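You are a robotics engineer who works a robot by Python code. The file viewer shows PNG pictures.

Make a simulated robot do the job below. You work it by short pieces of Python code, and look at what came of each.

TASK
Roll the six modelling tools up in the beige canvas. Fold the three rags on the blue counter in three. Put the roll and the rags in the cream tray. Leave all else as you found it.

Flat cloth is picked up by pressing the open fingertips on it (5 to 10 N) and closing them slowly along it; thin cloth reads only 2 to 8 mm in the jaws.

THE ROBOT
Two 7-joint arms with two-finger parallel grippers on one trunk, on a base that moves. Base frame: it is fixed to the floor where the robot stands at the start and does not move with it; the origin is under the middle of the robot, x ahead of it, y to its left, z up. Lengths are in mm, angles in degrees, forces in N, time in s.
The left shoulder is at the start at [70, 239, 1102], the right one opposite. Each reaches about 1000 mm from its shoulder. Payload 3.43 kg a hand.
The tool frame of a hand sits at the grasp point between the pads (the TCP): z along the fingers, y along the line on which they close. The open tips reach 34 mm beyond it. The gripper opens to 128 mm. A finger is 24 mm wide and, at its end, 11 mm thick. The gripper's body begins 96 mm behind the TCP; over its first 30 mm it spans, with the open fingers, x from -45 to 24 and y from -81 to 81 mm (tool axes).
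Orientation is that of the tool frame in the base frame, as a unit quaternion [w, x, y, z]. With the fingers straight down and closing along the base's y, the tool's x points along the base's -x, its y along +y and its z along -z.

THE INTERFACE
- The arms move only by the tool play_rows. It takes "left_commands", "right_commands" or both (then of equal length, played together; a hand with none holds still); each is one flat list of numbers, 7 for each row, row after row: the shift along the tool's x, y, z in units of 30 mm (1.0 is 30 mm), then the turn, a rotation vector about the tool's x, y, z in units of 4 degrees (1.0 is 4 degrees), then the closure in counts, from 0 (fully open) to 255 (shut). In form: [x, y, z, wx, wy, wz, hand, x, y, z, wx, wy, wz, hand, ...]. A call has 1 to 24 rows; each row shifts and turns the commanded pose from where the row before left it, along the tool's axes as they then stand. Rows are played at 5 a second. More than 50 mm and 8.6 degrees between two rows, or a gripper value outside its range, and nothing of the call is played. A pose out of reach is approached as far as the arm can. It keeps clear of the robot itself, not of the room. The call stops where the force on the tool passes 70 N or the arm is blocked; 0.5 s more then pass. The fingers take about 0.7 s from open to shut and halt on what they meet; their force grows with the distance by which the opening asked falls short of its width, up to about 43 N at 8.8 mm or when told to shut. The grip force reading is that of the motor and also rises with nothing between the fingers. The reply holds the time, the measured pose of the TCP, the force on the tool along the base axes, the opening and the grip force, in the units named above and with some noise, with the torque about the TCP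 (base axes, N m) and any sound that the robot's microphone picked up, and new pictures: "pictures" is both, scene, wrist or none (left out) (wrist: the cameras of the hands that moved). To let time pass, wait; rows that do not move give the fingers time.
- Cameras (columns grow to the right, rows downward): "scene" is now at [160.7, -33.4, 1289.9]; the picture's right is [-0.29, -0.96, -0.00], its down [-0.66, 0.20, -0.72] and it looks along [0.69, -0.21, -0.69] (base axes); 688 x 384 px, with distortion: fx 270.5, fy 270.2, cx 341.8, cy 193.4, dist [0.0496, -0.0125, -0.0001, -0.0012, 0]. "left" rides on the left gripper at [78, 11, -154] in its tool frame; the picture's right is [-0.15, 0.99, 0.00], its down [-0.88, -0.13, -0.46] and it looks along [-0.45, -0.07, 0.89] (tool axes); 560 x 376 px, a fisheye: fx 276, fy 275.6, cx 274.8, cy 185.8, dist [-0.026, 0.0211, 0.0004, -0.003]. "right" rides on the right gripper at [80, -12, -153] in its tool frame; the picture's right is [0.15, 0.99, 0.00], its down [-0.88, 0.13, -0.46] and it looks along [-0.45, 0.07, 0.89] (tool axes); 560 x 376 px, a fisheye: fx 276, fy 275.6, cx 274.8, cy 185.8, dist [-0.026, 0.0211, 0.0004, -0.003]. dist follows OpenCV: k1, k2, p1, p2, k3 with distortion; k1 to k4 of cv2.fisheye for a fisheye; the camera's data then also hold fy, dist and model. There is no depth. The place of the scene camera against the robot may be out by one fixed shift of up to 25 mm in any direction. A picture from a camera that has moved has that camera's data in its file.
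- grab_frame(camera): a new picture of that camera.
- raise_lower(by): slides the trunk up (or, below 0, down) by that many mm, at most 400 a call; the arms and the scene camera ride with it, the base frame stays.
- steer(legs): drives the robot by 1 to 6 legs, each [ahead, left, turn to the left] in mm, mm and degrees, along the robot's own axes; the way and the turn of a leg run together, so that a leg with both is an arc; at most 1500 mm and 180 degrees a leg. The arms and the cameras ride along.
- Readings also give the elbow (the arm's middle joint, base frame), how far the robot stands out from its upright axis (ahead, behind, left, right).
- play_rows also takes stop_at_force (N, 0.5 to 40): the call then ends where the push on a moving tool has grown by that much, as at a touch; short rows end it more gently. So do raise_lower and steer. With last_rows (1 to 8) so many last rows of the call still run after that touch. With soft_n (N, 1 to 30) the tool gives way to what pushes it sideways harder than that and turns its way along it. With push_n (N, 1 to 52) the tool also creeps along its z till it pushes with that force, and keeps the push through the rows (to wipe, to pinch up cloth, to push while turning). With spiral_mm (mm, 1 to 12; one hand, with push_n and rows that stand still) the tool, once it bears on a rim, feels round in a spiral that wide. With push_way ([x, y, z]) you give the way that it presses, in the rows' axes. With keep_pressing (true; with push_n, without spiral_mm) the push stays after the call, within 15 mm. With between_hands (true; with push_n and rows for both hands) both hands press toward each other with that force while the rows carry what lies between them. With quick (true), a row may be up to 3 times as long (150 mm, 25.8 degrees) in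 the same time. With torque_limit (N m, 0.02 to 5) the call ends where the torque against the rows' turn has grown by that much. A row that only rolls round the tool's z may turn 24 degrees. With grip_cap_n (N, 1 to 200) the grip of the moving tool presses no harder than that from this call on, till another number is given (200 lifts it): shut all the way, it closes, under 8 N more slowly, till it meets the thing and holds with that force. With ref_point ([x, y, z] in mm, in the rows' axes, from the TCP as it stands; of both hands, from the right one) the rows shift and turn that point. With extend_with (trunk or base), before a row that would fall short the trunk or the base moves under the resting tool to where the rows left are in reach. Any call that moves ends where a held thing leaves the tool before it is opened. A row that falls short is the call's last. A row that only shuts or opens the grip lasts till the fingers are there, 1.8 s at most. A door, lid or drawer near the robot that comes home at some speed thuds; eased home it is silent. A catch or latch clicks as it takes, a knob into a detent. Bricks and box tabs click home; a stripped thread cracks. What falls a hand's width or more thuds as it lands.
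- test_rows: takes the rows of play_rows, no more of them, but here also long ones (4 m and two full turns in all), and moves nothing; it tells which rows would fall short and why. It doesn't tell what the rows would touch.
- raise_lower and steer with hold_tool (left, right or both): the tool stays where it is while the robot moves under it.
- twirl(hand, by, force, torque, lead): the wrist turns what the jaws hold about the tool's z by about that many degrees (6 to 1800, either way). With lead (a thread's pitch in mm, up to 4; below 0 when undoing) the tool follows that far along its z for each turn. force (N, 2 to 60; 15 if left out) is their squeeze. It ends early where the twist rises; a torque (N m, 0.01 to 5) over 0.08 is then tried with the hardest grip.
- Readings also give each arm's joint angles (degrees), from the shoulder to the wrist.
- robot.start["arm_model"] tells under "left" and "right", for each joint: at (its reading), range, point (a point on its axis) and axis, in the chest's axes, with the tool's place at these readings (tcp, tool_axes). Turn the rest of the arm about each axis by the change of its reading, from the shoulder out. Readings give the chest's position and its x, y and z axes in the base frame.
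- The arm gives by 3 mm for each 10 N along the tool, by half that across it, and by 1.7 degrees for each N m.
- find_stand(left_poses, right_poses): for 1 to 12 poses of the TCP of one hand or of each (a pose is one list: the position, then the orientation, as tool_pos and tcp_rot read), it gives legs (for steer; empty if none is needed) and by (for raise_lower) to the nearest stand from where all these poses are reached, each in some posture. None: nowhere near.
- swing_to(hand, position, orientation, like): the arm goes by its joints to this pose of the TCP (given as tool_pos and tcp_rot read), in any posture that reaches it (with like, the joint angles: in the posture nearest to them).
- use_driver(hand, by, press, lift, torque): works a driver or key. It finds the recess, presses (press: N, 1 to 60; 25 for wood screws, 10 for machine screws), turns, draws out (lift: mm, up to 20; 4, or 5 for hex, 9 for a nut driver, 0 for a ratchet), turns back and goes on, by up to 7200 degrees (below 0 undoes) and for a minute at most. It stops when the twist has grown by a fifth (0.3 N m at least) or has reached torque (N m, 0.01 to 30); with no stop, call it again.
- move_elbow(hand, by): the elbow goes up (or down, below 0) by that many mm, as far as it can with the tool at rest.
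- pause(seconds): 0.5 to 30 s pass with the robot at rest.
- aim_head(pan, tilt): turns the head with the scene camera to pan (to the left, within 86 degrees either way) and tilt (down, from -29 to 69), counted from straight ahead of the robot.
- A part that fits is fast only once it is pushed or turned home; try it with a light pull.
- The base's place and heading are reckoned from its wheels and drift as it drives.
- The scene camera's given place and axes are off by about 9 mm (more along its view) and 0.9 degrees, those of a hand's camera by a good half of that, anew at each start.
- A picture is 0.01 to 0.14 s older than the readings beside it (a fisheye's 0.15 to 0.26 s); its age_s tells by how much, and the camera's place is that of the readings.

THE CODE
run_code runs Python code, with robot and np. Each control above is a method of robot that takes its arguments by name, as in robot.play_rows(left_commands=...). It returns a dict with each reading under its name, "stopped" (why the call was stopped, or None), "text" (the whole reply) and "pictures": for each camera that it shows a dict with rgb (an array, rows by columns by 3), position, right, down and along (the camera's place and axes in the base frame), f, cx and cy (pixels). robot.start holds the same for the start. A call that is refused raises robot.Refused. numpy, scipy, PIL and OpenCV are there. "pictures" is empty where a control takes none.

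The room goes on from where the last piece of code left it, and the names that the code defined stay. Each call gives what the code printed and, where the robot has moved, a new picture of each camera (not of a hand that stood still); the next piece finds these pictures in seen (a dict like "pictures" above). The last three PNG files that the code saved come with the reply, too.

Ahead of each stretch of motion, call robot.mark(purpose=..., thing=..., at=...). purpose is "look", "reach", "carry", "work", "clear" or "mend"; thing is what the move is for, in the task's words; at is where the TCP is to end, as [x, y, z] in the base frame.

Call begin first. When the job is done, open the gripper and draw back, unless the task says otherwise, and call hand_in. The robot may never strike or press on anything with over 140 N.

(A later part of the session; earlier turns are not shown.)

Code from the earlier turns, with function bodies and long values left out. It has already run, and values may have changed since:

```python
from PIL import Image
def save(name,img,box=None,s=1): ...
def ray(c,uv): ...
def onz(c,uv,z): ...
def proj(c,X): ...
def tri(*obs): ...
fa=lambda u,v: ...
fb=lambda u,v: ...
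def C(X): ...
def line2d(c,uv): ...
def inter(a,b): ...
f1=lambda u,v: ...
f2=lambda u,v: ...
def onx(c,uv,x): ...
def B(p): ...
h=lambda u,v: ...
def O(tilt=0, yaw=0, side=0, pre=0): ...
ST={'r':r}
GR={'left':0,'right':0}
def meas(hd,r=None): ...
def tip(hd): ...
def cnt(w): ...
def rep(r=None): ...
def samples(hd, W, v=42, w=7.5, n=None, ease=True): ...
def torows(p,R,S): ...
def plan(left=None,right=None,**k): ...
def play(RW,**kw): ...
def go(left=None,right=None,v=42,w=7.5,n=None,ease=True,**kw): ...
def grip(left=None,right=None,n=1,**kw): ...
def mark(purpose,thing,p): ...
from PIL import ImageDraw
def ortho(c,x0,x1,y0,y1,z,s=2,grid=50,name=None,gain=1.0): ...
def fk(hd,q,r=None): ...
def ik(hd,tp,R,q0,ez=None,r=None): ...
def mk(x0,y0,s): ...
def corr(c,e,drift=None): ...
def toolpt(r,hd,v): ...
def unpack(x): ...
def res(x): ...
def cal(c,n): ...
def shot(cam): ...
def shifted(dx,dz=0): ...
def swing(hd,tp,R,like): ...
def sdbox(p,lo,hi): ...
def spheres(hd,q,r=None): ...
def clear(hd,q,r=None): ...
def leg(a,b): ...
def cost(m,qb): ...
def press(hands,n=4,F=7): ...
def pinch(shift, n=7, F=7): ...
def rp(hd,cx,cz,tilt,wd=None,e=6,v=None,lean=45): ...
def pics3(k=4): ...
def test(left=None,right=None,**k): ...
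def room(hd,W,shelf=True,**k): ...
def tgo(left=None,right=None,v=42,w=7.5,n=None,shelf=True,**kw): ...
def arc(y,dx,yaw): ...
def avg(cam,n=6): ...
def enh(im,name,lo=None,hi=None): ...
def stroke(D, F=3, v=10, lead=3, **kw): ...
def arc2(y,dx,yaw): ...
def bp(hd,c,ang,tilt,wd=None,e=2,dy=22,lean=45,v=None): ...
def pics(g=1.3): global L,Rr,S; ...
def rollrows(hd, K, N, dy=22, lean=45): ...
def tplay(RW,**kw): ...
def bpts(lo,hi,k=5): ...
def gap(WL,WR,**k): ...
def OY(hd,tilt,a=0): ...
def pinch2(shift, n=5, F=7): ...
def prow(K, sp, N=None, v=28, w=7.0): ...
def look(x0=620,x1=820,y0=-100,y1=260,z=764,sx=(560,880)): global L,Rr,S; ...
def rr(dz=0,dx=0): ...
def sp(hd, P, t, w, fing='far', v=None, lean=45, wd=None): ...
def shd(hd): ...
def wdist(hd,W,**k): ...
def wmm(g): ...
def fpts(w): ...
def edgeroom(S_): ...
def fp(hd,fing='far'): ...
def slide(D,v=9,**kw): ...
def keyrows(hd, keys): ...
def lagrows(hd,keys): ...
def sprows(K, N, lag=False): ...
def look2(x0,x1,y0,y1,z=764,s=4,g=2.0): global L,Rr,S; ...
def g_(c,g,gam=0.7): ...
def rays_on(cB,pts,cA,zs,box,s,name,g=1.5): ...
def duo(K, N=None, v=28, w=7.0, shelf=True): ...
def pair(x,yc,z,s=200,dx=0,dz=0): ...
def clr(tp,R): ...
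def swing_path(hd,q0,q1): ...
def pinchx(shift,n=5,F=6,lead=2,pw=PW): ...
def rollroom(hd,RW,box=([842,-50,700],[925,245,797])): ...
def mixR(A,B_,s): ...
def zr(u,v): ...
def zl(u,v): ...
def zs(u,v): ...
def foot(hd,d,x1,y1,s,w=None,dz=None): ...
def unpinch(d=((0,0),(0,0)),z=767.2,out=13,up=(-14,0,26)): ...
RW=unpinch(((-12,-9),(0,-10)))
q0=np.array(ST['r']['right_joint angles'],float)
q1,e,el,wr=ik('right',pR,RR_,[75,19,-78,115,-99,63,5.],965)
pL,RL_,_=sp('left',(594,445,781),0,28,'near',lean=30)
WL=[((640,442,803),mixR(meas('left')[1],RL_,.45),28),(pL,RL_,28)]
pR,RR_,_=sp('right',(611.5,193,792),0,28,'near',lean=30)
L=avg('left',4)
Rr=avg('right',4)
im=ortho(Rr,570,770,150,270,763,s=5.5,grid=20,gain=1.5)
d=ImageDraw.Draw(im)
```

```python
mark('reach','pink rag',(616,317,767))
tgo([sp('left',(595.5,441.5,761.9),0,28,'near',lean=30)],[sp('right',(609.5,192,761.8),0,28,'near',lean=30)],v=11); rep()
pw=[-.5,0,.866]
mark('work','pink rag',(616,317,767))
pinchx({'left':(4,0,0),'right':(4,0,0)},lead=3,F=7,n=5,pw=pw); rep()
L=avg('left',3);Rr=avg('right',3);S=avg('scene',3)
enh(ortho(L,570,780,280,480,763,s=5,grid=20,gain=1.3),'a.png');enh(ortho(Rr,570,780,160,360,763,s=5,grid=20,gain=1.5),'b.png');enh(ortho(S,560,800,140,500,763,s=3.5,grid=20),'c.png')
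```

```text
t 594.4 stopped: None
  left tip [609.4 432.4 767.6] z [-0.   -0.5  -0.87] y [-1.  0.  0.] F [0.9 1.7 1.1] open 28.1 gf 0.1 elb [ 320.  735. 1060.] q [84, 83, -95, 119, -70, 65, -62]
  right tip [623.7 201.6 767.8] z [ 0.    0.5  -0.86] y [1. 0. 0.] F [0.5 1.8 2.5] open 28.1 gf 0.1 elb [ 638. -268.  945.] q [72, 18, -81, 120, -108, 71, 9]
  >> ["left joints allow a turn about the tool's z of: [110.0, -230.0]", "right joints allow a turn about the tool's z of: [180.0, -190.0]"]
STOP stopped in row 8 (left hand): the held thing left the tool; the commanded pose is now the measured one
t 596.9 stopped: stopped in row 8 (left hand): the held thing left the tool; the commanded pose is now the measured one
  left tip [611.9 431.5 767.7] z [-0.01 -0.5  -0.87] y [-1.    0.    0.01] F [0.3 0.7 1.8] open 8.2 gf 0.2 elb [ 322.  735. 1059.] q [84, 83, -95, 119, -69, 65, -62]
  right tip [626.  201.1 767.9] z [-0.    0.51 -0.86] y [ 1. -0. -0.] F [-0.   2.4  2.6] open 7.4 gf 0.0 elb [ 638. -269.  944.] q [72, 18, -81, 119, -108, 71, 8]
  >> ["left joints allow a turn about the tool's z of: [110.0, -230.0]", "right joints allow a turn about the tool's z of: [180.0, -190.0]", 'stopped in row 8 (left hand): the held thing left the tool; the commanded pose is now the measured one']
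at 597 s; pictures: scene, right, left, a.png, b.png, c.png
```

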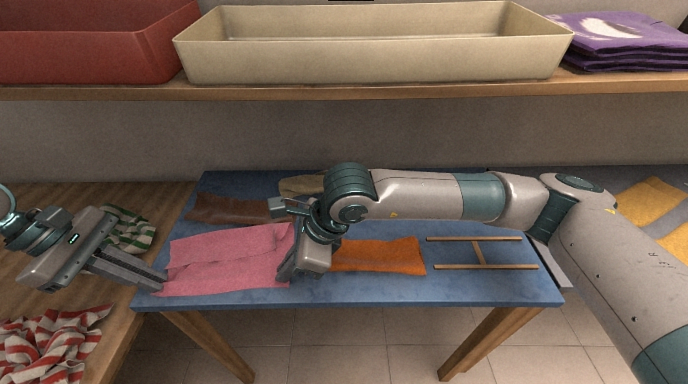

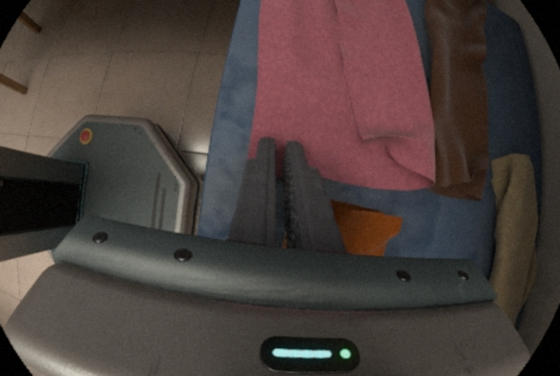

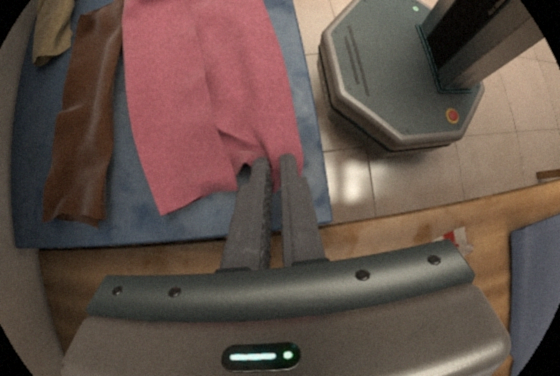

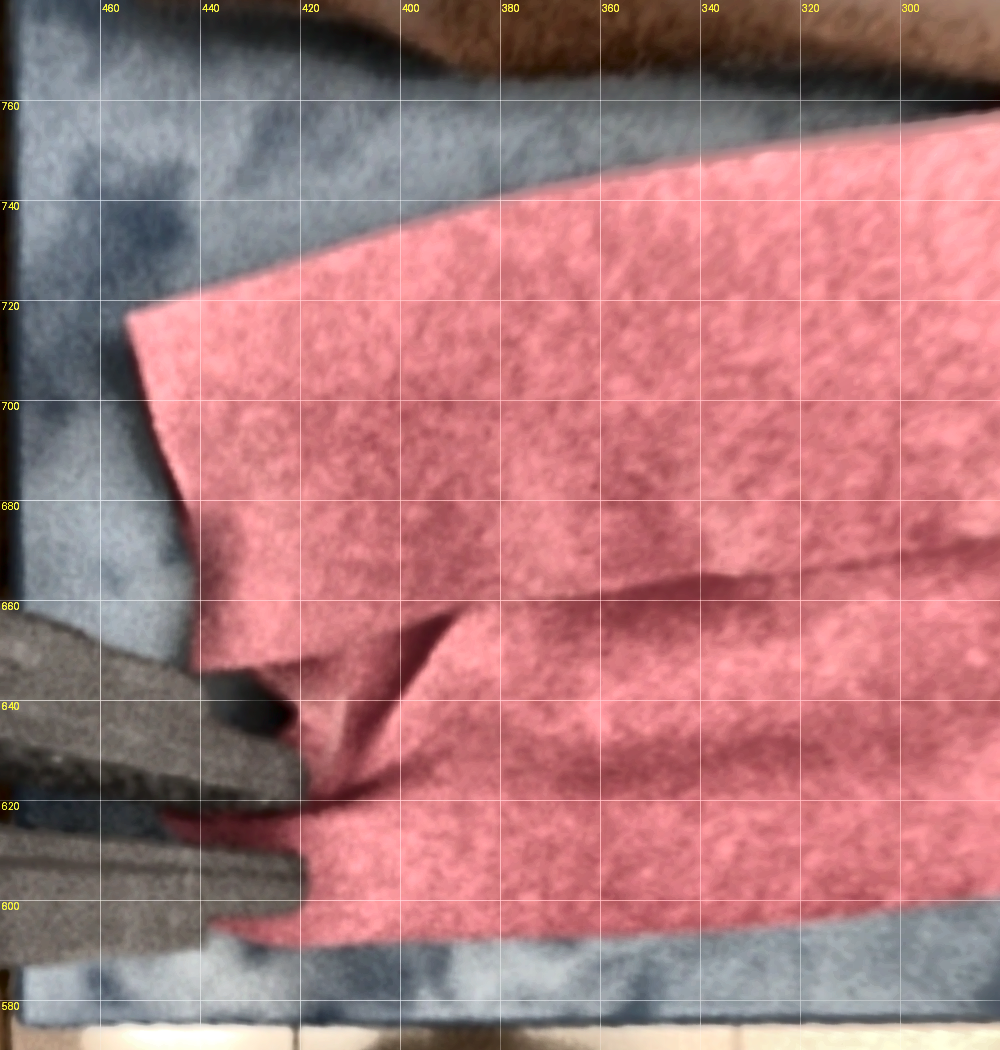

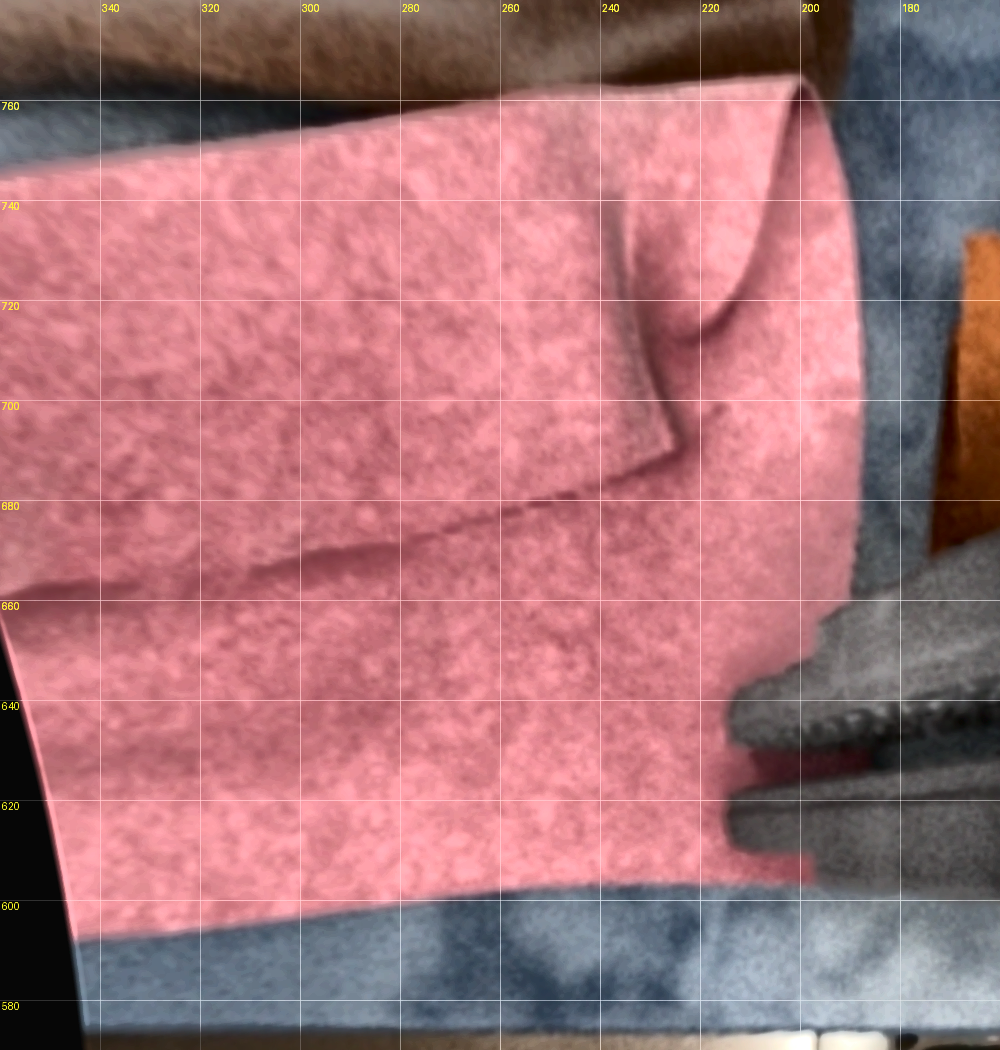

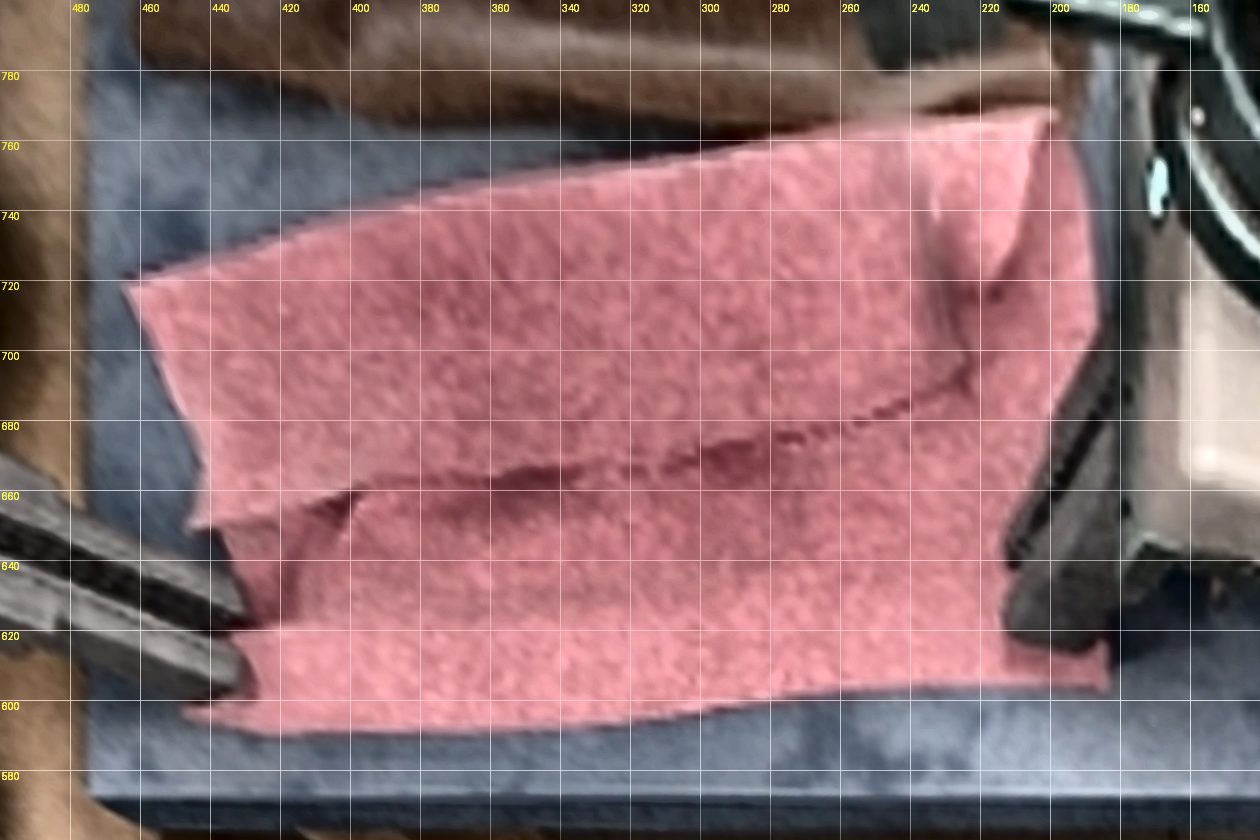

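```python
GR['left']=float(cnt(8.2)); GR['right']=float(cnt(7.4))
mark('mend','pink rag',(622,200,767))
pr,R_=meas('right'); b=pr+R_.apply([0,0,34]); p1,R1,_=sp('right',(608.5,191.5,761.2),0,28,'near',lean=30)
kr=[(b+[0,0,5],R_,7.4),(b*.5+p1*.5+[0,0,8],R1,28),(p1+[0,0,6],R1,28),(p1+[0,0,2.5],R1,28),(p1,R1,28)]
rw=lagrows('right',kr); rl=np.zeros((len(rw),7)); rl[:,6]=255
tplay({'left':rl,'right':rw},grip_cap_n=200); rep()
play({'right':np.c_[np.zeros((3,6)),np.full(3,GR['right'])]},push_n=8,push_way=pw); rep()
pinchx({'right':(0,0,0)},lead=0,F=8,n=5,pw=pw); rep()
L=avg('left',3);Rr=avg('right',3);S=avg('scene',3)
enh(ortho(L,570,780,280,480,763,s=5,grid=20,gain=1.3),'a.png');enh(ortho(Rr,570,780,160,360,763,s=5,grid=20,gain=1.5),'b.png');enh(ortho(S,560,800,140,500,763,s=3.5,grid=20),'c.png')
```

```text
right edge room (np.float64(0.2), 96)
t 598.1 stopped: None
  left tip [611.7 431.4 767.9] z [-0.01 -0.5  -0.87] y [-1.  0.  0.] F [0.2 1.3 0.9] open 2.0 gf 24.3 elb [ 322.  735. 1059.] q [84, 83, -95, 119, -69, 65, -62]
  right tip [622.9 201.1 767.6] z [ 0.    0.5  -0.87] y [ 1. -0.  0.] F [0.6 1.8 3.1] open 27.7 gf 0.2 elb [ 638. -267.  945.] q [72, 18, -81, 119, -108, 72, 9]
  >> ["left joints allow a turn about the tool's z of: [110.0, -230.0]", "right joints allow a turn about the tool's z of: [180.0, -190.0]"]
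t 598.9 stopped: None
  left tip [612.1 431.9 767.7] z [-0.01 -0.5  -0.86] y [-1.    0.    0.01] F [-0.4  0.6  2.7] open 2.0 gf 24.8 elb [ 323.  735. 1059.] q [84, 83, -95, 118, -69, 65, -62]
  right tip [622.9 201.1 767.4] z [ 0.    0.5  -0.87] y [ 1. -0.  0.] F [1.3 2.1 7.7] open 27.7 gf 0.1 elb [ 638. -268.  944.] q [72, 18, -81, 119, -108, 72, 9]
  >> ["right joints allow a turn about the tool's z of: [180.0, -190.0]"]
t 606.3 stopped: None
  left tip [612.1 431.9 767.7] z [-0.01 -0.5  -0.86] y [-1.    0.    0.01] F [-0.7  0.6  3. ] open 2.0 gf 24.9 elb [ 323.  735. 1059.] q [84, 83, -95, 118, -69, 65, -62]
  right tip [622.6 201.  767.6] z [ 0.    0.5  -0.86] y [ 1. -0.  0.] F [0.9 2.  7.8] open 0.0 gf 12.3 elb [ 638. -268.  944.] q [72, 18, -81, 120, -109, 72, 9]
  >> ["right joints allow a turn about the tool's z of: [180.0, -190.0]"]
at 606 s; pictures: scene, right, left, a.png, b.png, c.png
```

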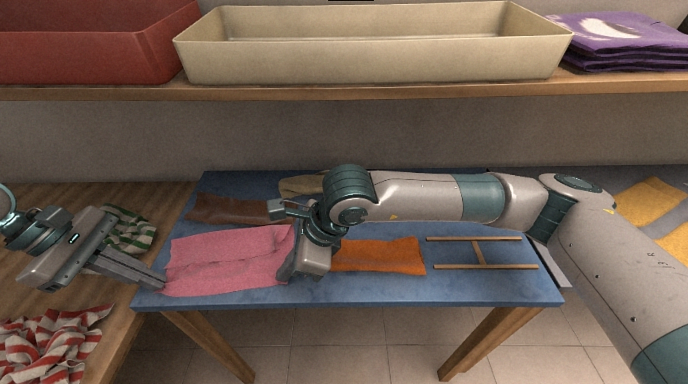

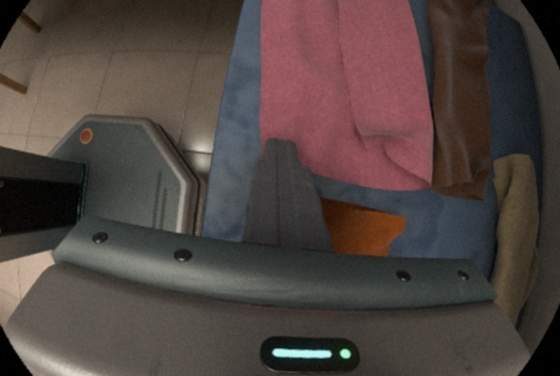

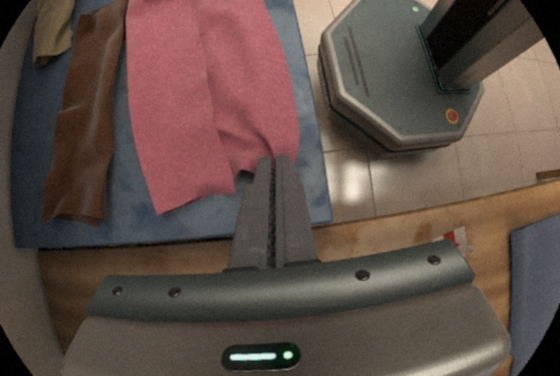

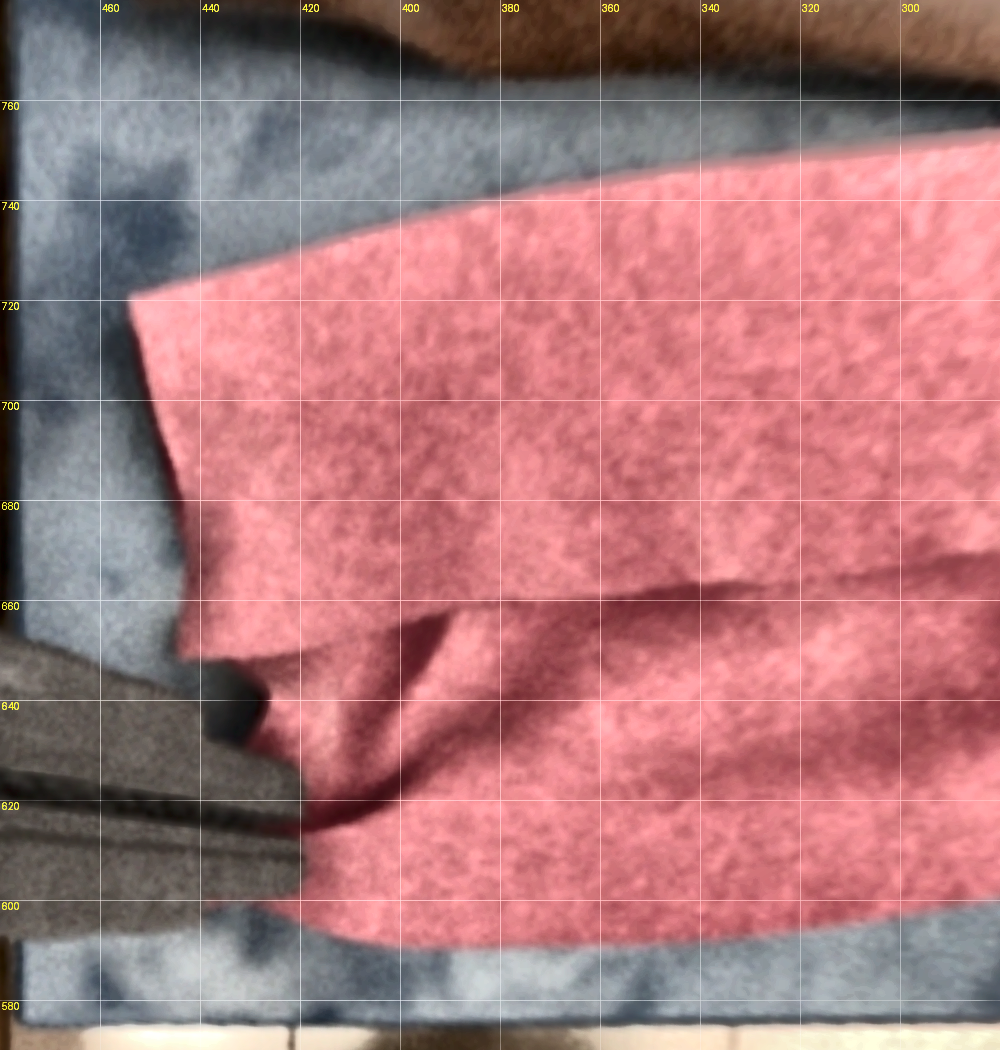

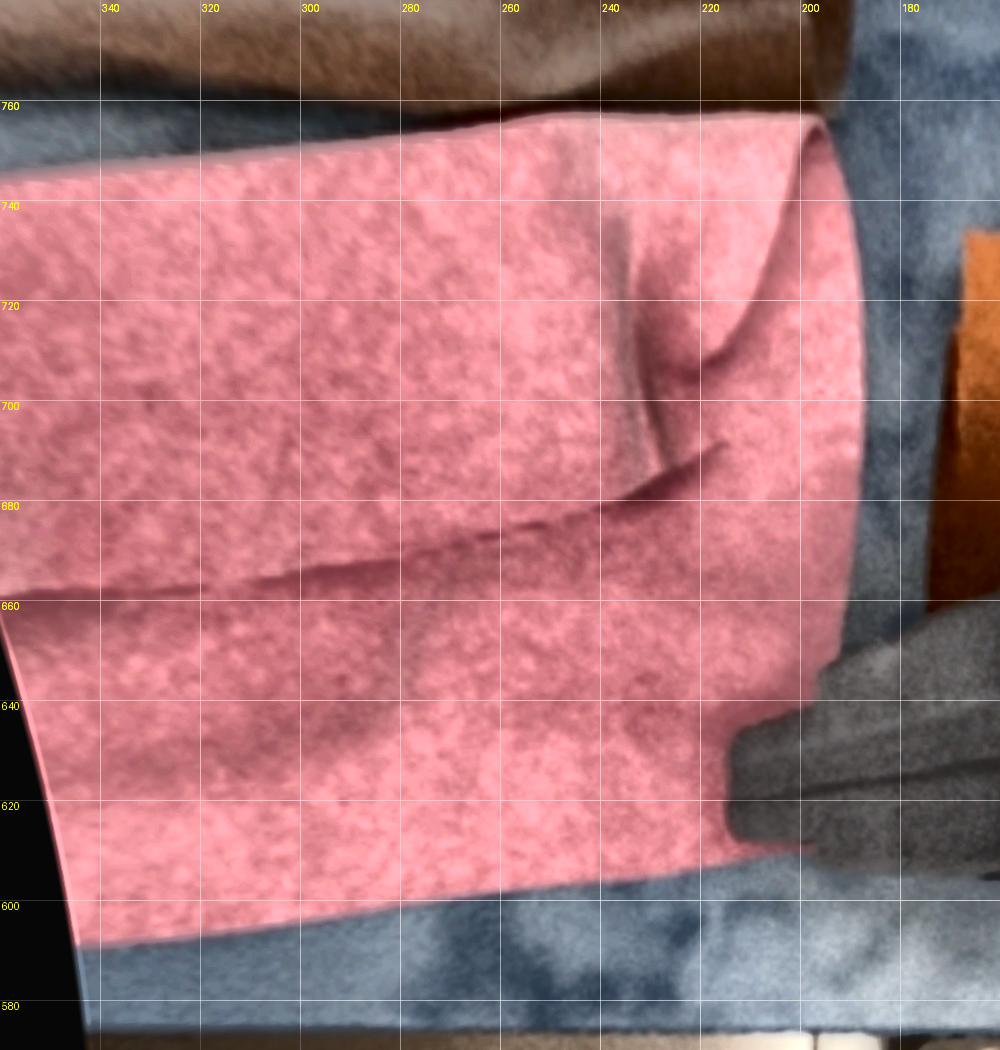

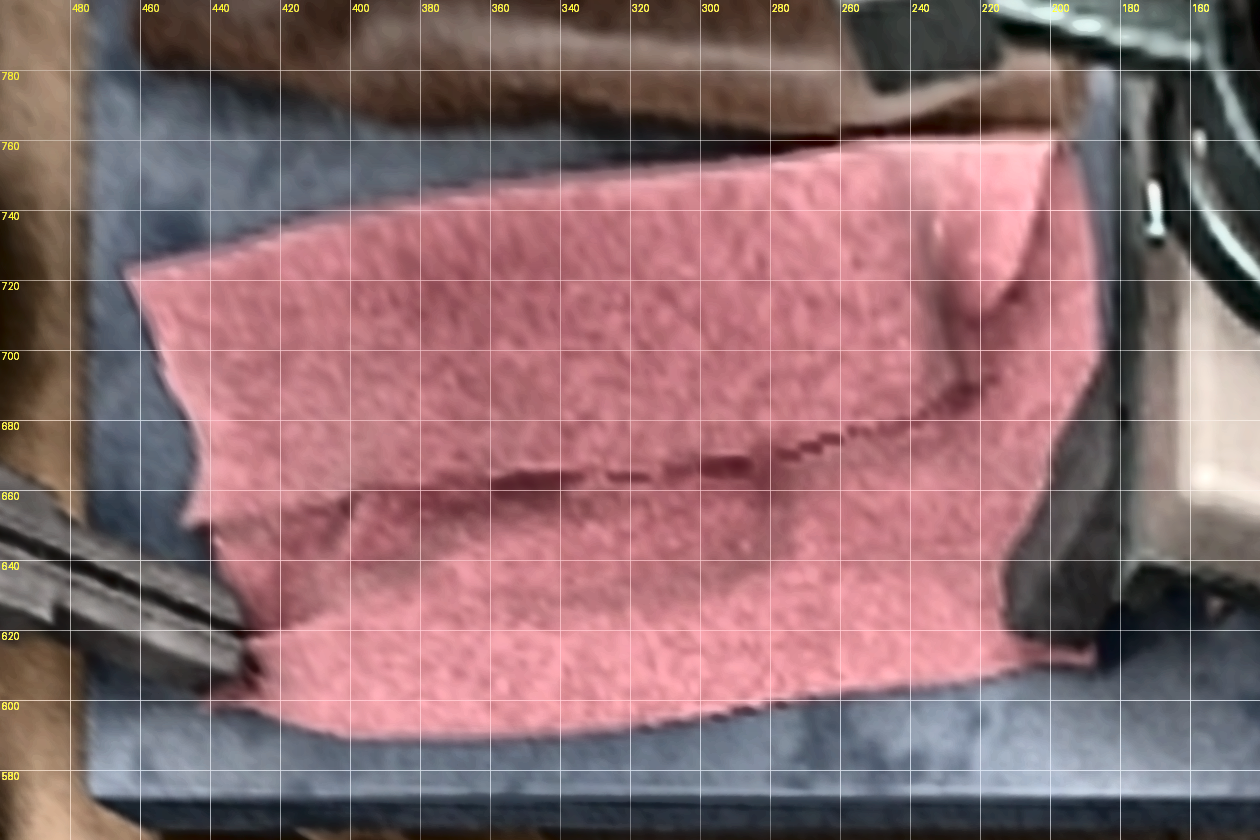

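```python
mark('mend','pink rag',(633,203,767))
pr,R_=meas('right'); b=pr+R_.apply([0,0,34]); p1,R1,_=sp('right',(613,194,761.2),0,40,'near',lean=30)
kr=[(b+[0,0,5],R_,0),(b*.5+p1*.5+[0,0,9],R1,22),(p1+[0,0,8],R1,40),(p1+[0,0,3.5],R1,40),(p1,R1,40)]
rw=lagrows('right',kr); rw[:2,6]=255
tplay({'right':rw}); rep()
Rr=avg('right',3); im=ortho(Rr,570,770,150,270,763,s=5,grid=20,gain=1.5); d=ImageDraw.Draw(im); foot('right',d,770,270,5); im.save('a.png')
```

```text
right edge room (np.float64(0.2), 96)
t 607.7 stopped: None
  left tip [612.1 432.1 767.7] z [-0.01 -0.5  -0.87] y [-1.  0.  0.] F [0.1 0.5 2.3] open 2.0 gf 24.5 elb [ 323.  735. 1059.] q [84, 83, -95, 118, -69, 65, -62]
  right tip [632.9 203.8 767.1] z [-0.    0.5  -0.87] y [1.   0.01 0.  ] F [-1.4  2.   8.6] open 39.8 gf 0.1 elb [ 639. -266.  945.] q [72, 18, -80, 117, -107, 71, 6]
  >> ["right joints allow a turn about the tool's z of: [190.0, -190.0]"]
at 608 s; pictures: scene, right, a.png
```

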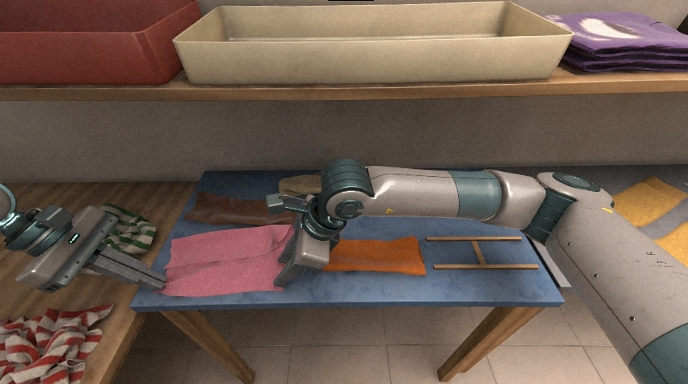

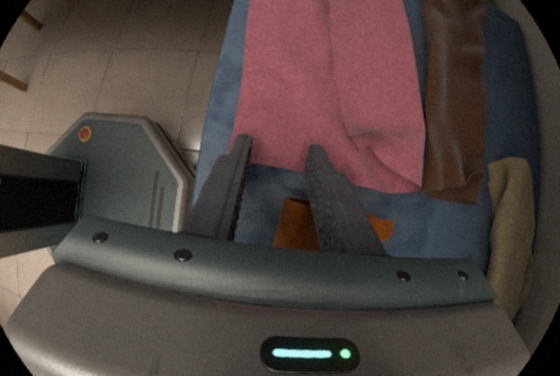

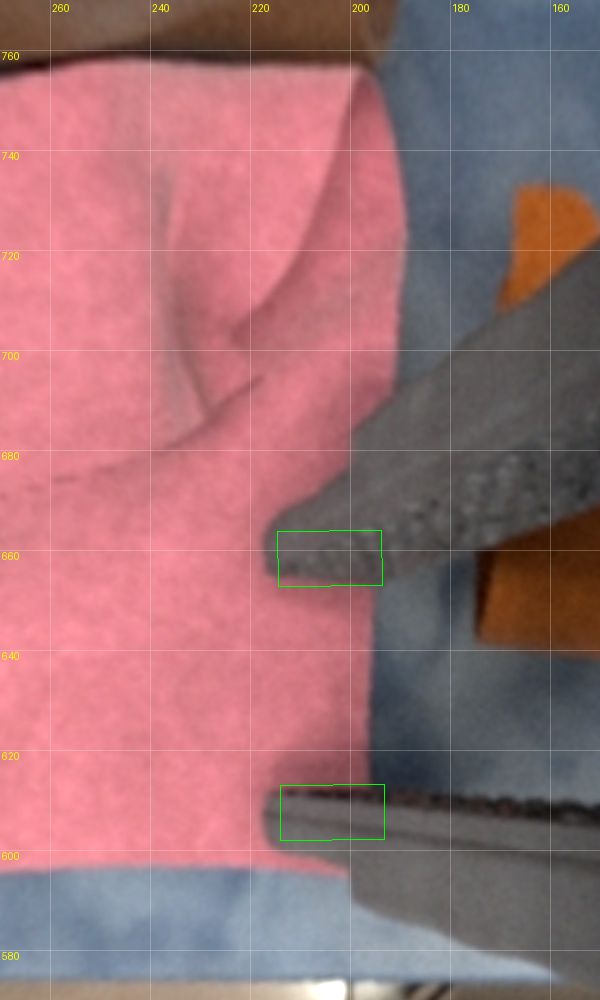

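```python
pr,R_=meas('right'); b=pr+R_.apply([0,0,34]); p1,R1,_=sp('right',(602.5,202,761.3),0,36,'near',lean=30)
mark('mend','pink rag',p1)
kr=[(b+[0,0,5],R_,40),(b*.5+p1*.5+[0,0,9],R1,36),(p1+[0,0,8],R1,36),(p1+[0,0,3.5],R1,36),(p1,R1,36)]
rw=lagrows('right',kr)
tplay({'right':rw}); rep()
Rr=avg('right',3); im=ortho(Rr,570,770,150,270,763,s=5,grid=20,gain=1.5); d=ImageDraw.Draw(im); foot('right',d,770,270,5); im.save('a.png')
```

```text
right edge room (np.float64(0.3), 96)
t 609.0 stopped: None
  left tip [612.1 432.  767.8] z [-0.01 -0.5  -0.87] y [-1.  0.  0.] F [0.2 1.1 2. ] open 2.0 gf 24.4 elb [ 323.  735. 1059.] q [84, 83, -95, 118, -69, 65, -62]
  right tip [620.9 211.2 767.5] z [ 0.    0.5  -0.87] y [ 1. -0.  0.] F [0.6 0.2 9.2] open 35.9 gf 0.0 elb [ 640. -256.  943.] q [72, 16, -81, 119, -109, 72, 10]
  >> ["right joints allow a turn about the tool's z of: [180.0, -190.0]"]
at 609 s; pictures: scene, right, a.png
```

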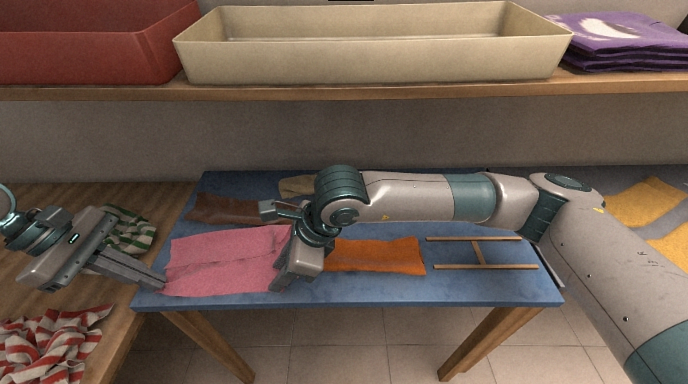

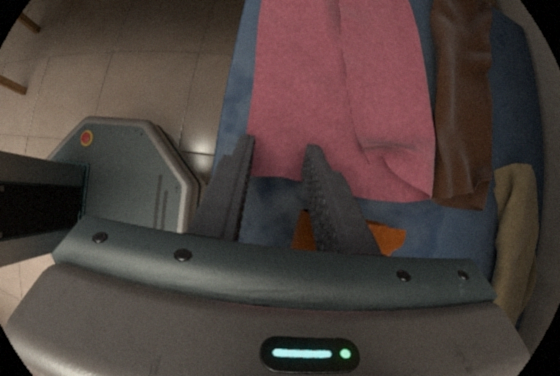

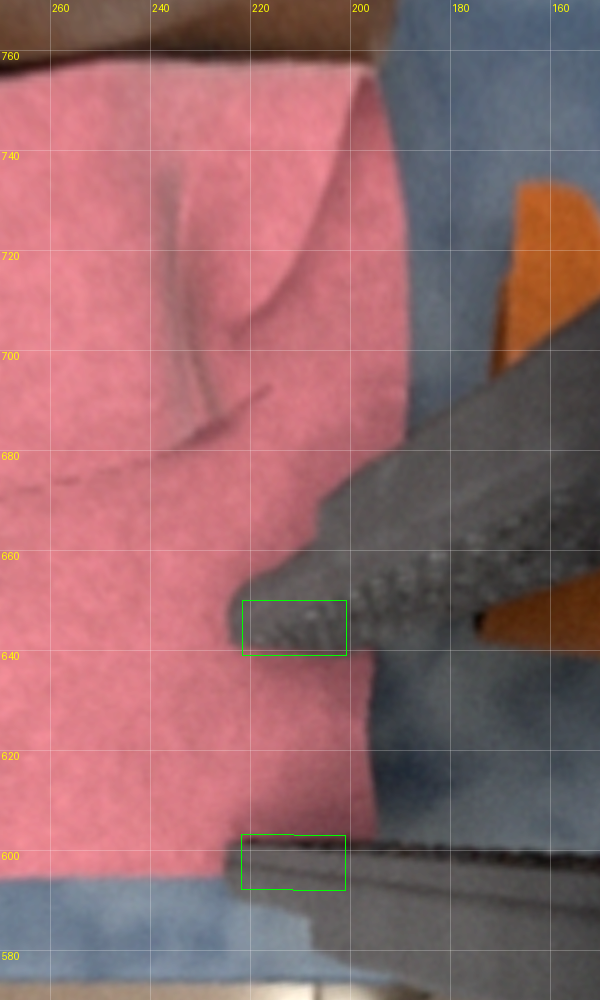

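```python
mark('work','pink rag',(625,211,767))
pinchx({'right':(4,0,0)},lead=0,F=8,n=6,pw=pw); rep()
L=avg('left',3);Rr=avg('right',3);S=avg('scene',3)
enh(ortho(Rr,570,780,160,360,763,s=5,grid=20,gain=1.5),'b.png');enh(ortho(S,560,800,140,500,763,s=3.5,grid=20),'c.png')
```

```text
t 612.2 stopped: None
  left tip [612.2 432.1 767.7] z [-0.01 -0.5  -0.87] y [-1.  0.  0.] F [-0.3  1.1  2.7] open 2.0 gf 24.6 elb [ 323.  735. 1059.] q [84, 83, -95, 118, -69, 65, -62]
  right tip [623.7 211.7 767.5] z [-0.    0.5  -0.87] y [ 1.   -0.01 -0.01] F [-0.7  1.   8.6] open 2.0 gf 43.0 elb [ 640. -257.  943.] q [72, 17, -81, 118, -109, 72, 9]
  >> ["right joints allow a turn about the tool's z of: [180.0, -190.0]"]
at 612 s; pictures: scene, right, b.png, c.png
```

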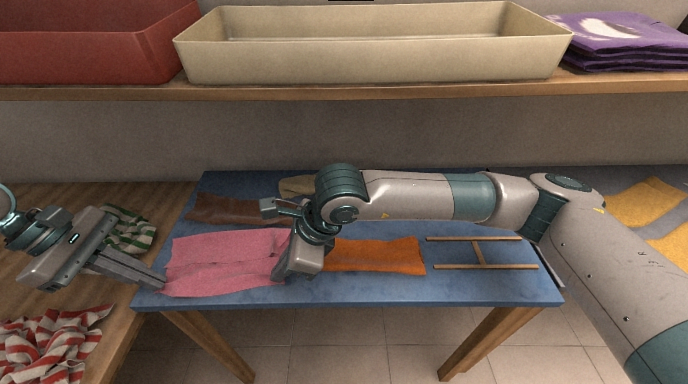

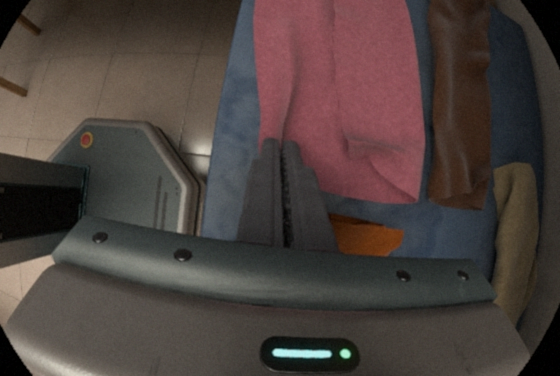

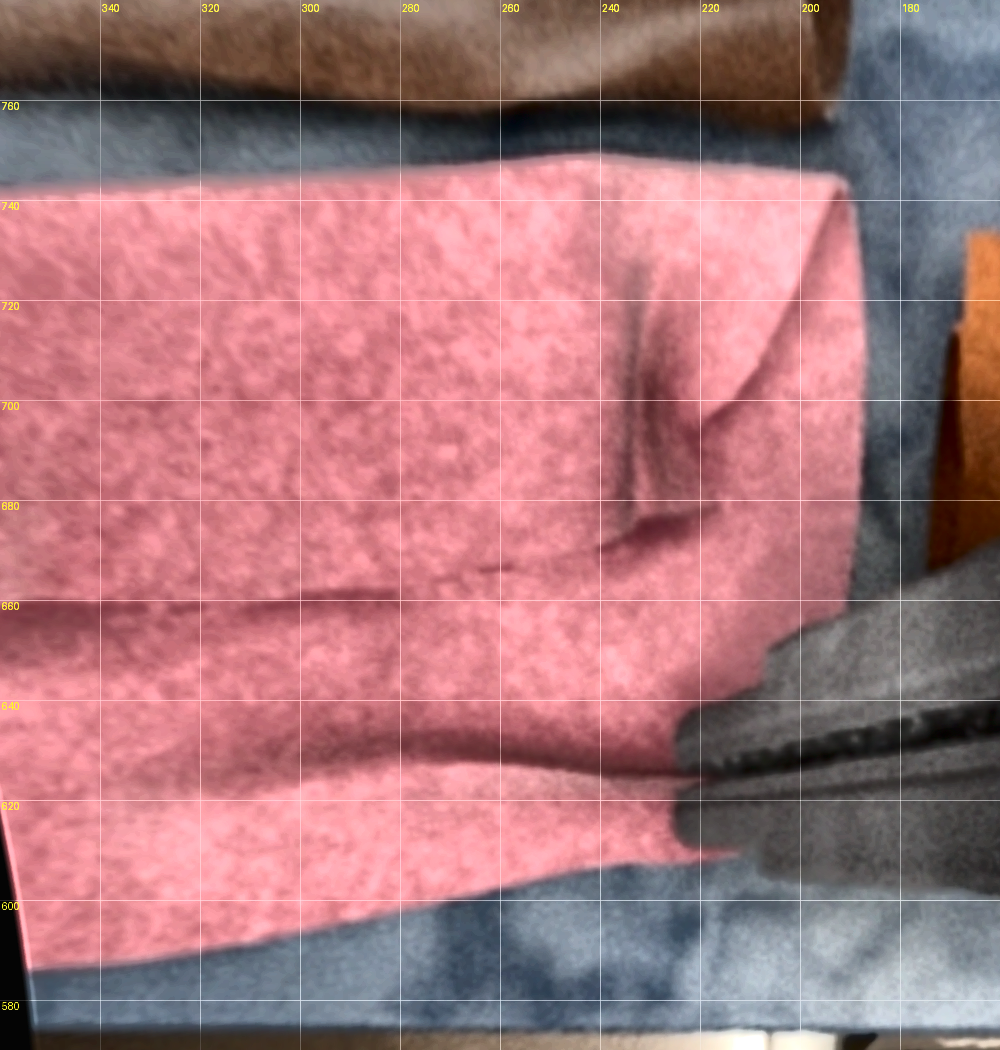

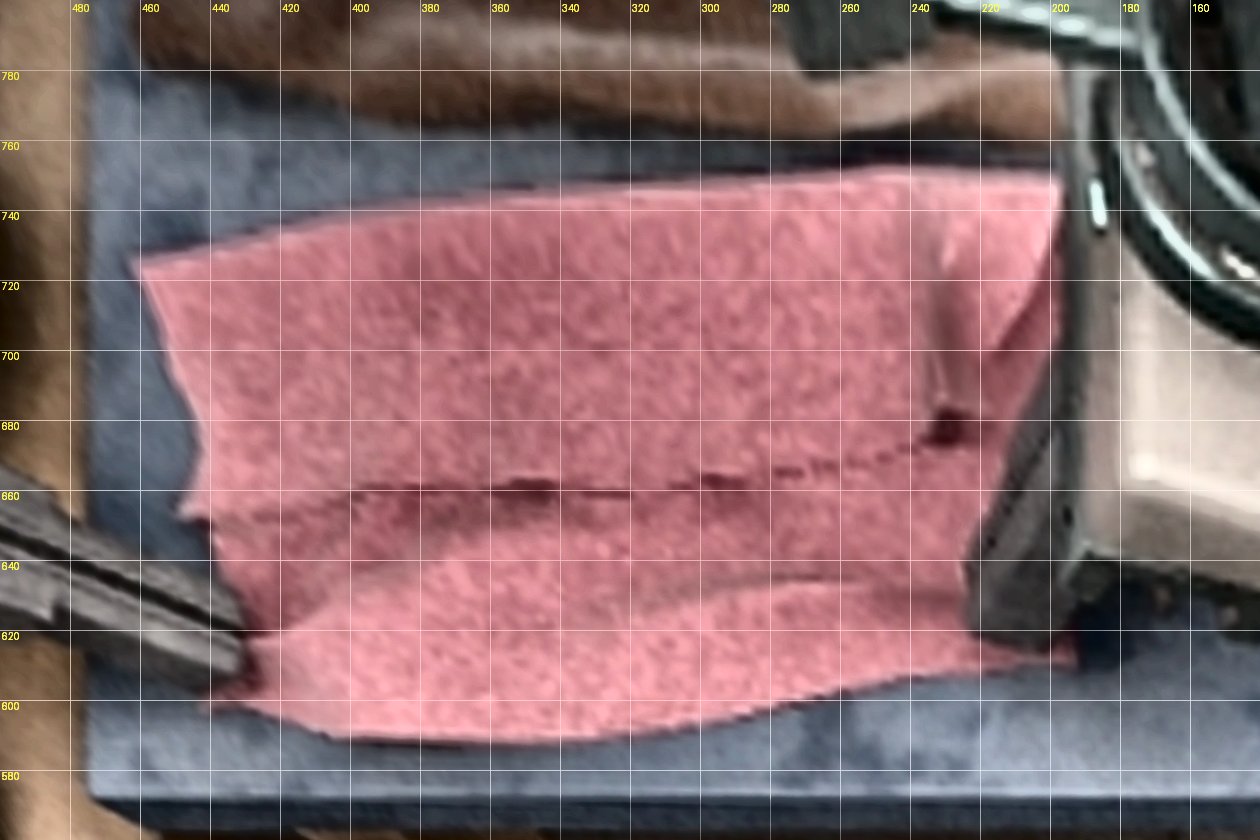

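```python
K={'left':[(0,612,441.5,762.5,0,0,30),(.25,619,443,783,-3,0,33),(.5,638,444,795,-12,0,36),(.75,654,444,790,-21,0,35),(1,664,444,779,-28,0,33)],
   'right':[(0,623.7,202,762,0,0,30),(.25,631,200,786,-3,0,35),(.5,654,198,800,-12,0,41),(.75,676,197,793,-21,0,40),(1,688,197,779,-28,0,38)]}
RW=sprows(K,12)
for hd in RW: RW[hd][:,6]=255
print(rollroom('right',RW,([630,-100,700],[740,180,790])),rollroom('left',RW,([630,500,700],[815,740,810])))
mark('work','pink rag',(676,320,784))
tplay(RW); rep()
L=avg('left',3);Rr=avg('right',3);S=avg('scene',3)
enh(ortho(L,610,770,260,480,768,s=5,grid=20,gain=1.3),'a.png');enh(ortho(Rr,610,770,160,380,768,s=5,grid=20,gain=1.5),'b.png');save('c.png',g_(S,1.2,.9),(130,200,320,310),7)
```

```text
left shelf -5 edge (np.float64(6.3), 84)
Traceback (most recent call last):
  File "code184", line 3, in <module>
    RW=sprows(K,12)
  File "code119", line 9, in sprows
    print(hd,'shelf',round(m),'edge',edgeroom(out)); assert m>-1
                                                            ^^^^
AssertionError
at 612 s; pictures: none, as the robot has not moved
```

```python
K={'left':[(0,612,441.5,762.5,0,0,30),(.25,619,443,783,-3,0,33),(.5,638,444,795,-12,0,37),(.75,654,444,790,-21,0,38.5),(1,664,444,780,-27,0,35)],
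   'right':[(0,623.7,202,762,0,0,30),(.25,631,200,786,-3,0,35),(.5,654,198,800,-12,0,42),(.75,676,197,793,-21,0,42),(1,688,197,779,-28,0,38)]}
RW=sprows(K,12)
for hd in RW: RW[hd][:,6]=255
a_,b_=rollroom('right',RW,([630,-100,700],[740,180,790])),rollroom('left',RW,([630,500,700],[815,740,810])); print(a_,b_); assert min(a_,b_)>5
mark('work','pink rag',(676,320,784))
tplay(RW); rep()
L=avg('left',3);Rr=avg('right',3);S=avg('scene',3)
enh(ortho(L,610,770,260,480,768,s=5,grid=20,gain=1.3),'a.png');enh(ortho(Rr,610,770,160,380,768,s=5,grid=20,gain=1.5),'b.png');save('c.png',g_(S,1.2,.9),(130,200,320,310),7)
```

```text
left shelf 5 edge (np.float64(6.3), 87)
right shelf 4 edge (np.float64(6.6), 52)
46 11
t 615.2 stopped: None
  left tip [666.9 434.1 785. ] z [-0.37 -0.57 -0.73] y [-0.89  0.    0.45] F [-0.8  0.2  0.5] open 2.0 gf 24.5 elb [ 446.  689. 1045.] q [84, 65, -94, 89, -50, 89, -62]
  right tip [692.4 206.3 782. ] z [-0.37  0.61 -0.7 ] y [ 0.89 -0.   -0.47] F [-0.4  3.1  0.7] open 2.0 gf 43.1 elb [ 632. -256.  920.] q [68, 16, -71, 90, -76, 74, -14]
  >> ["left joints allow a turn about the tool's z of: [110.0, -250.0]", "right joints allow a turn about the tool's z of: [250.0, -150.0]"]
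at 615 s; pictures: scene, right, left, a.png, b.png, c.png
```

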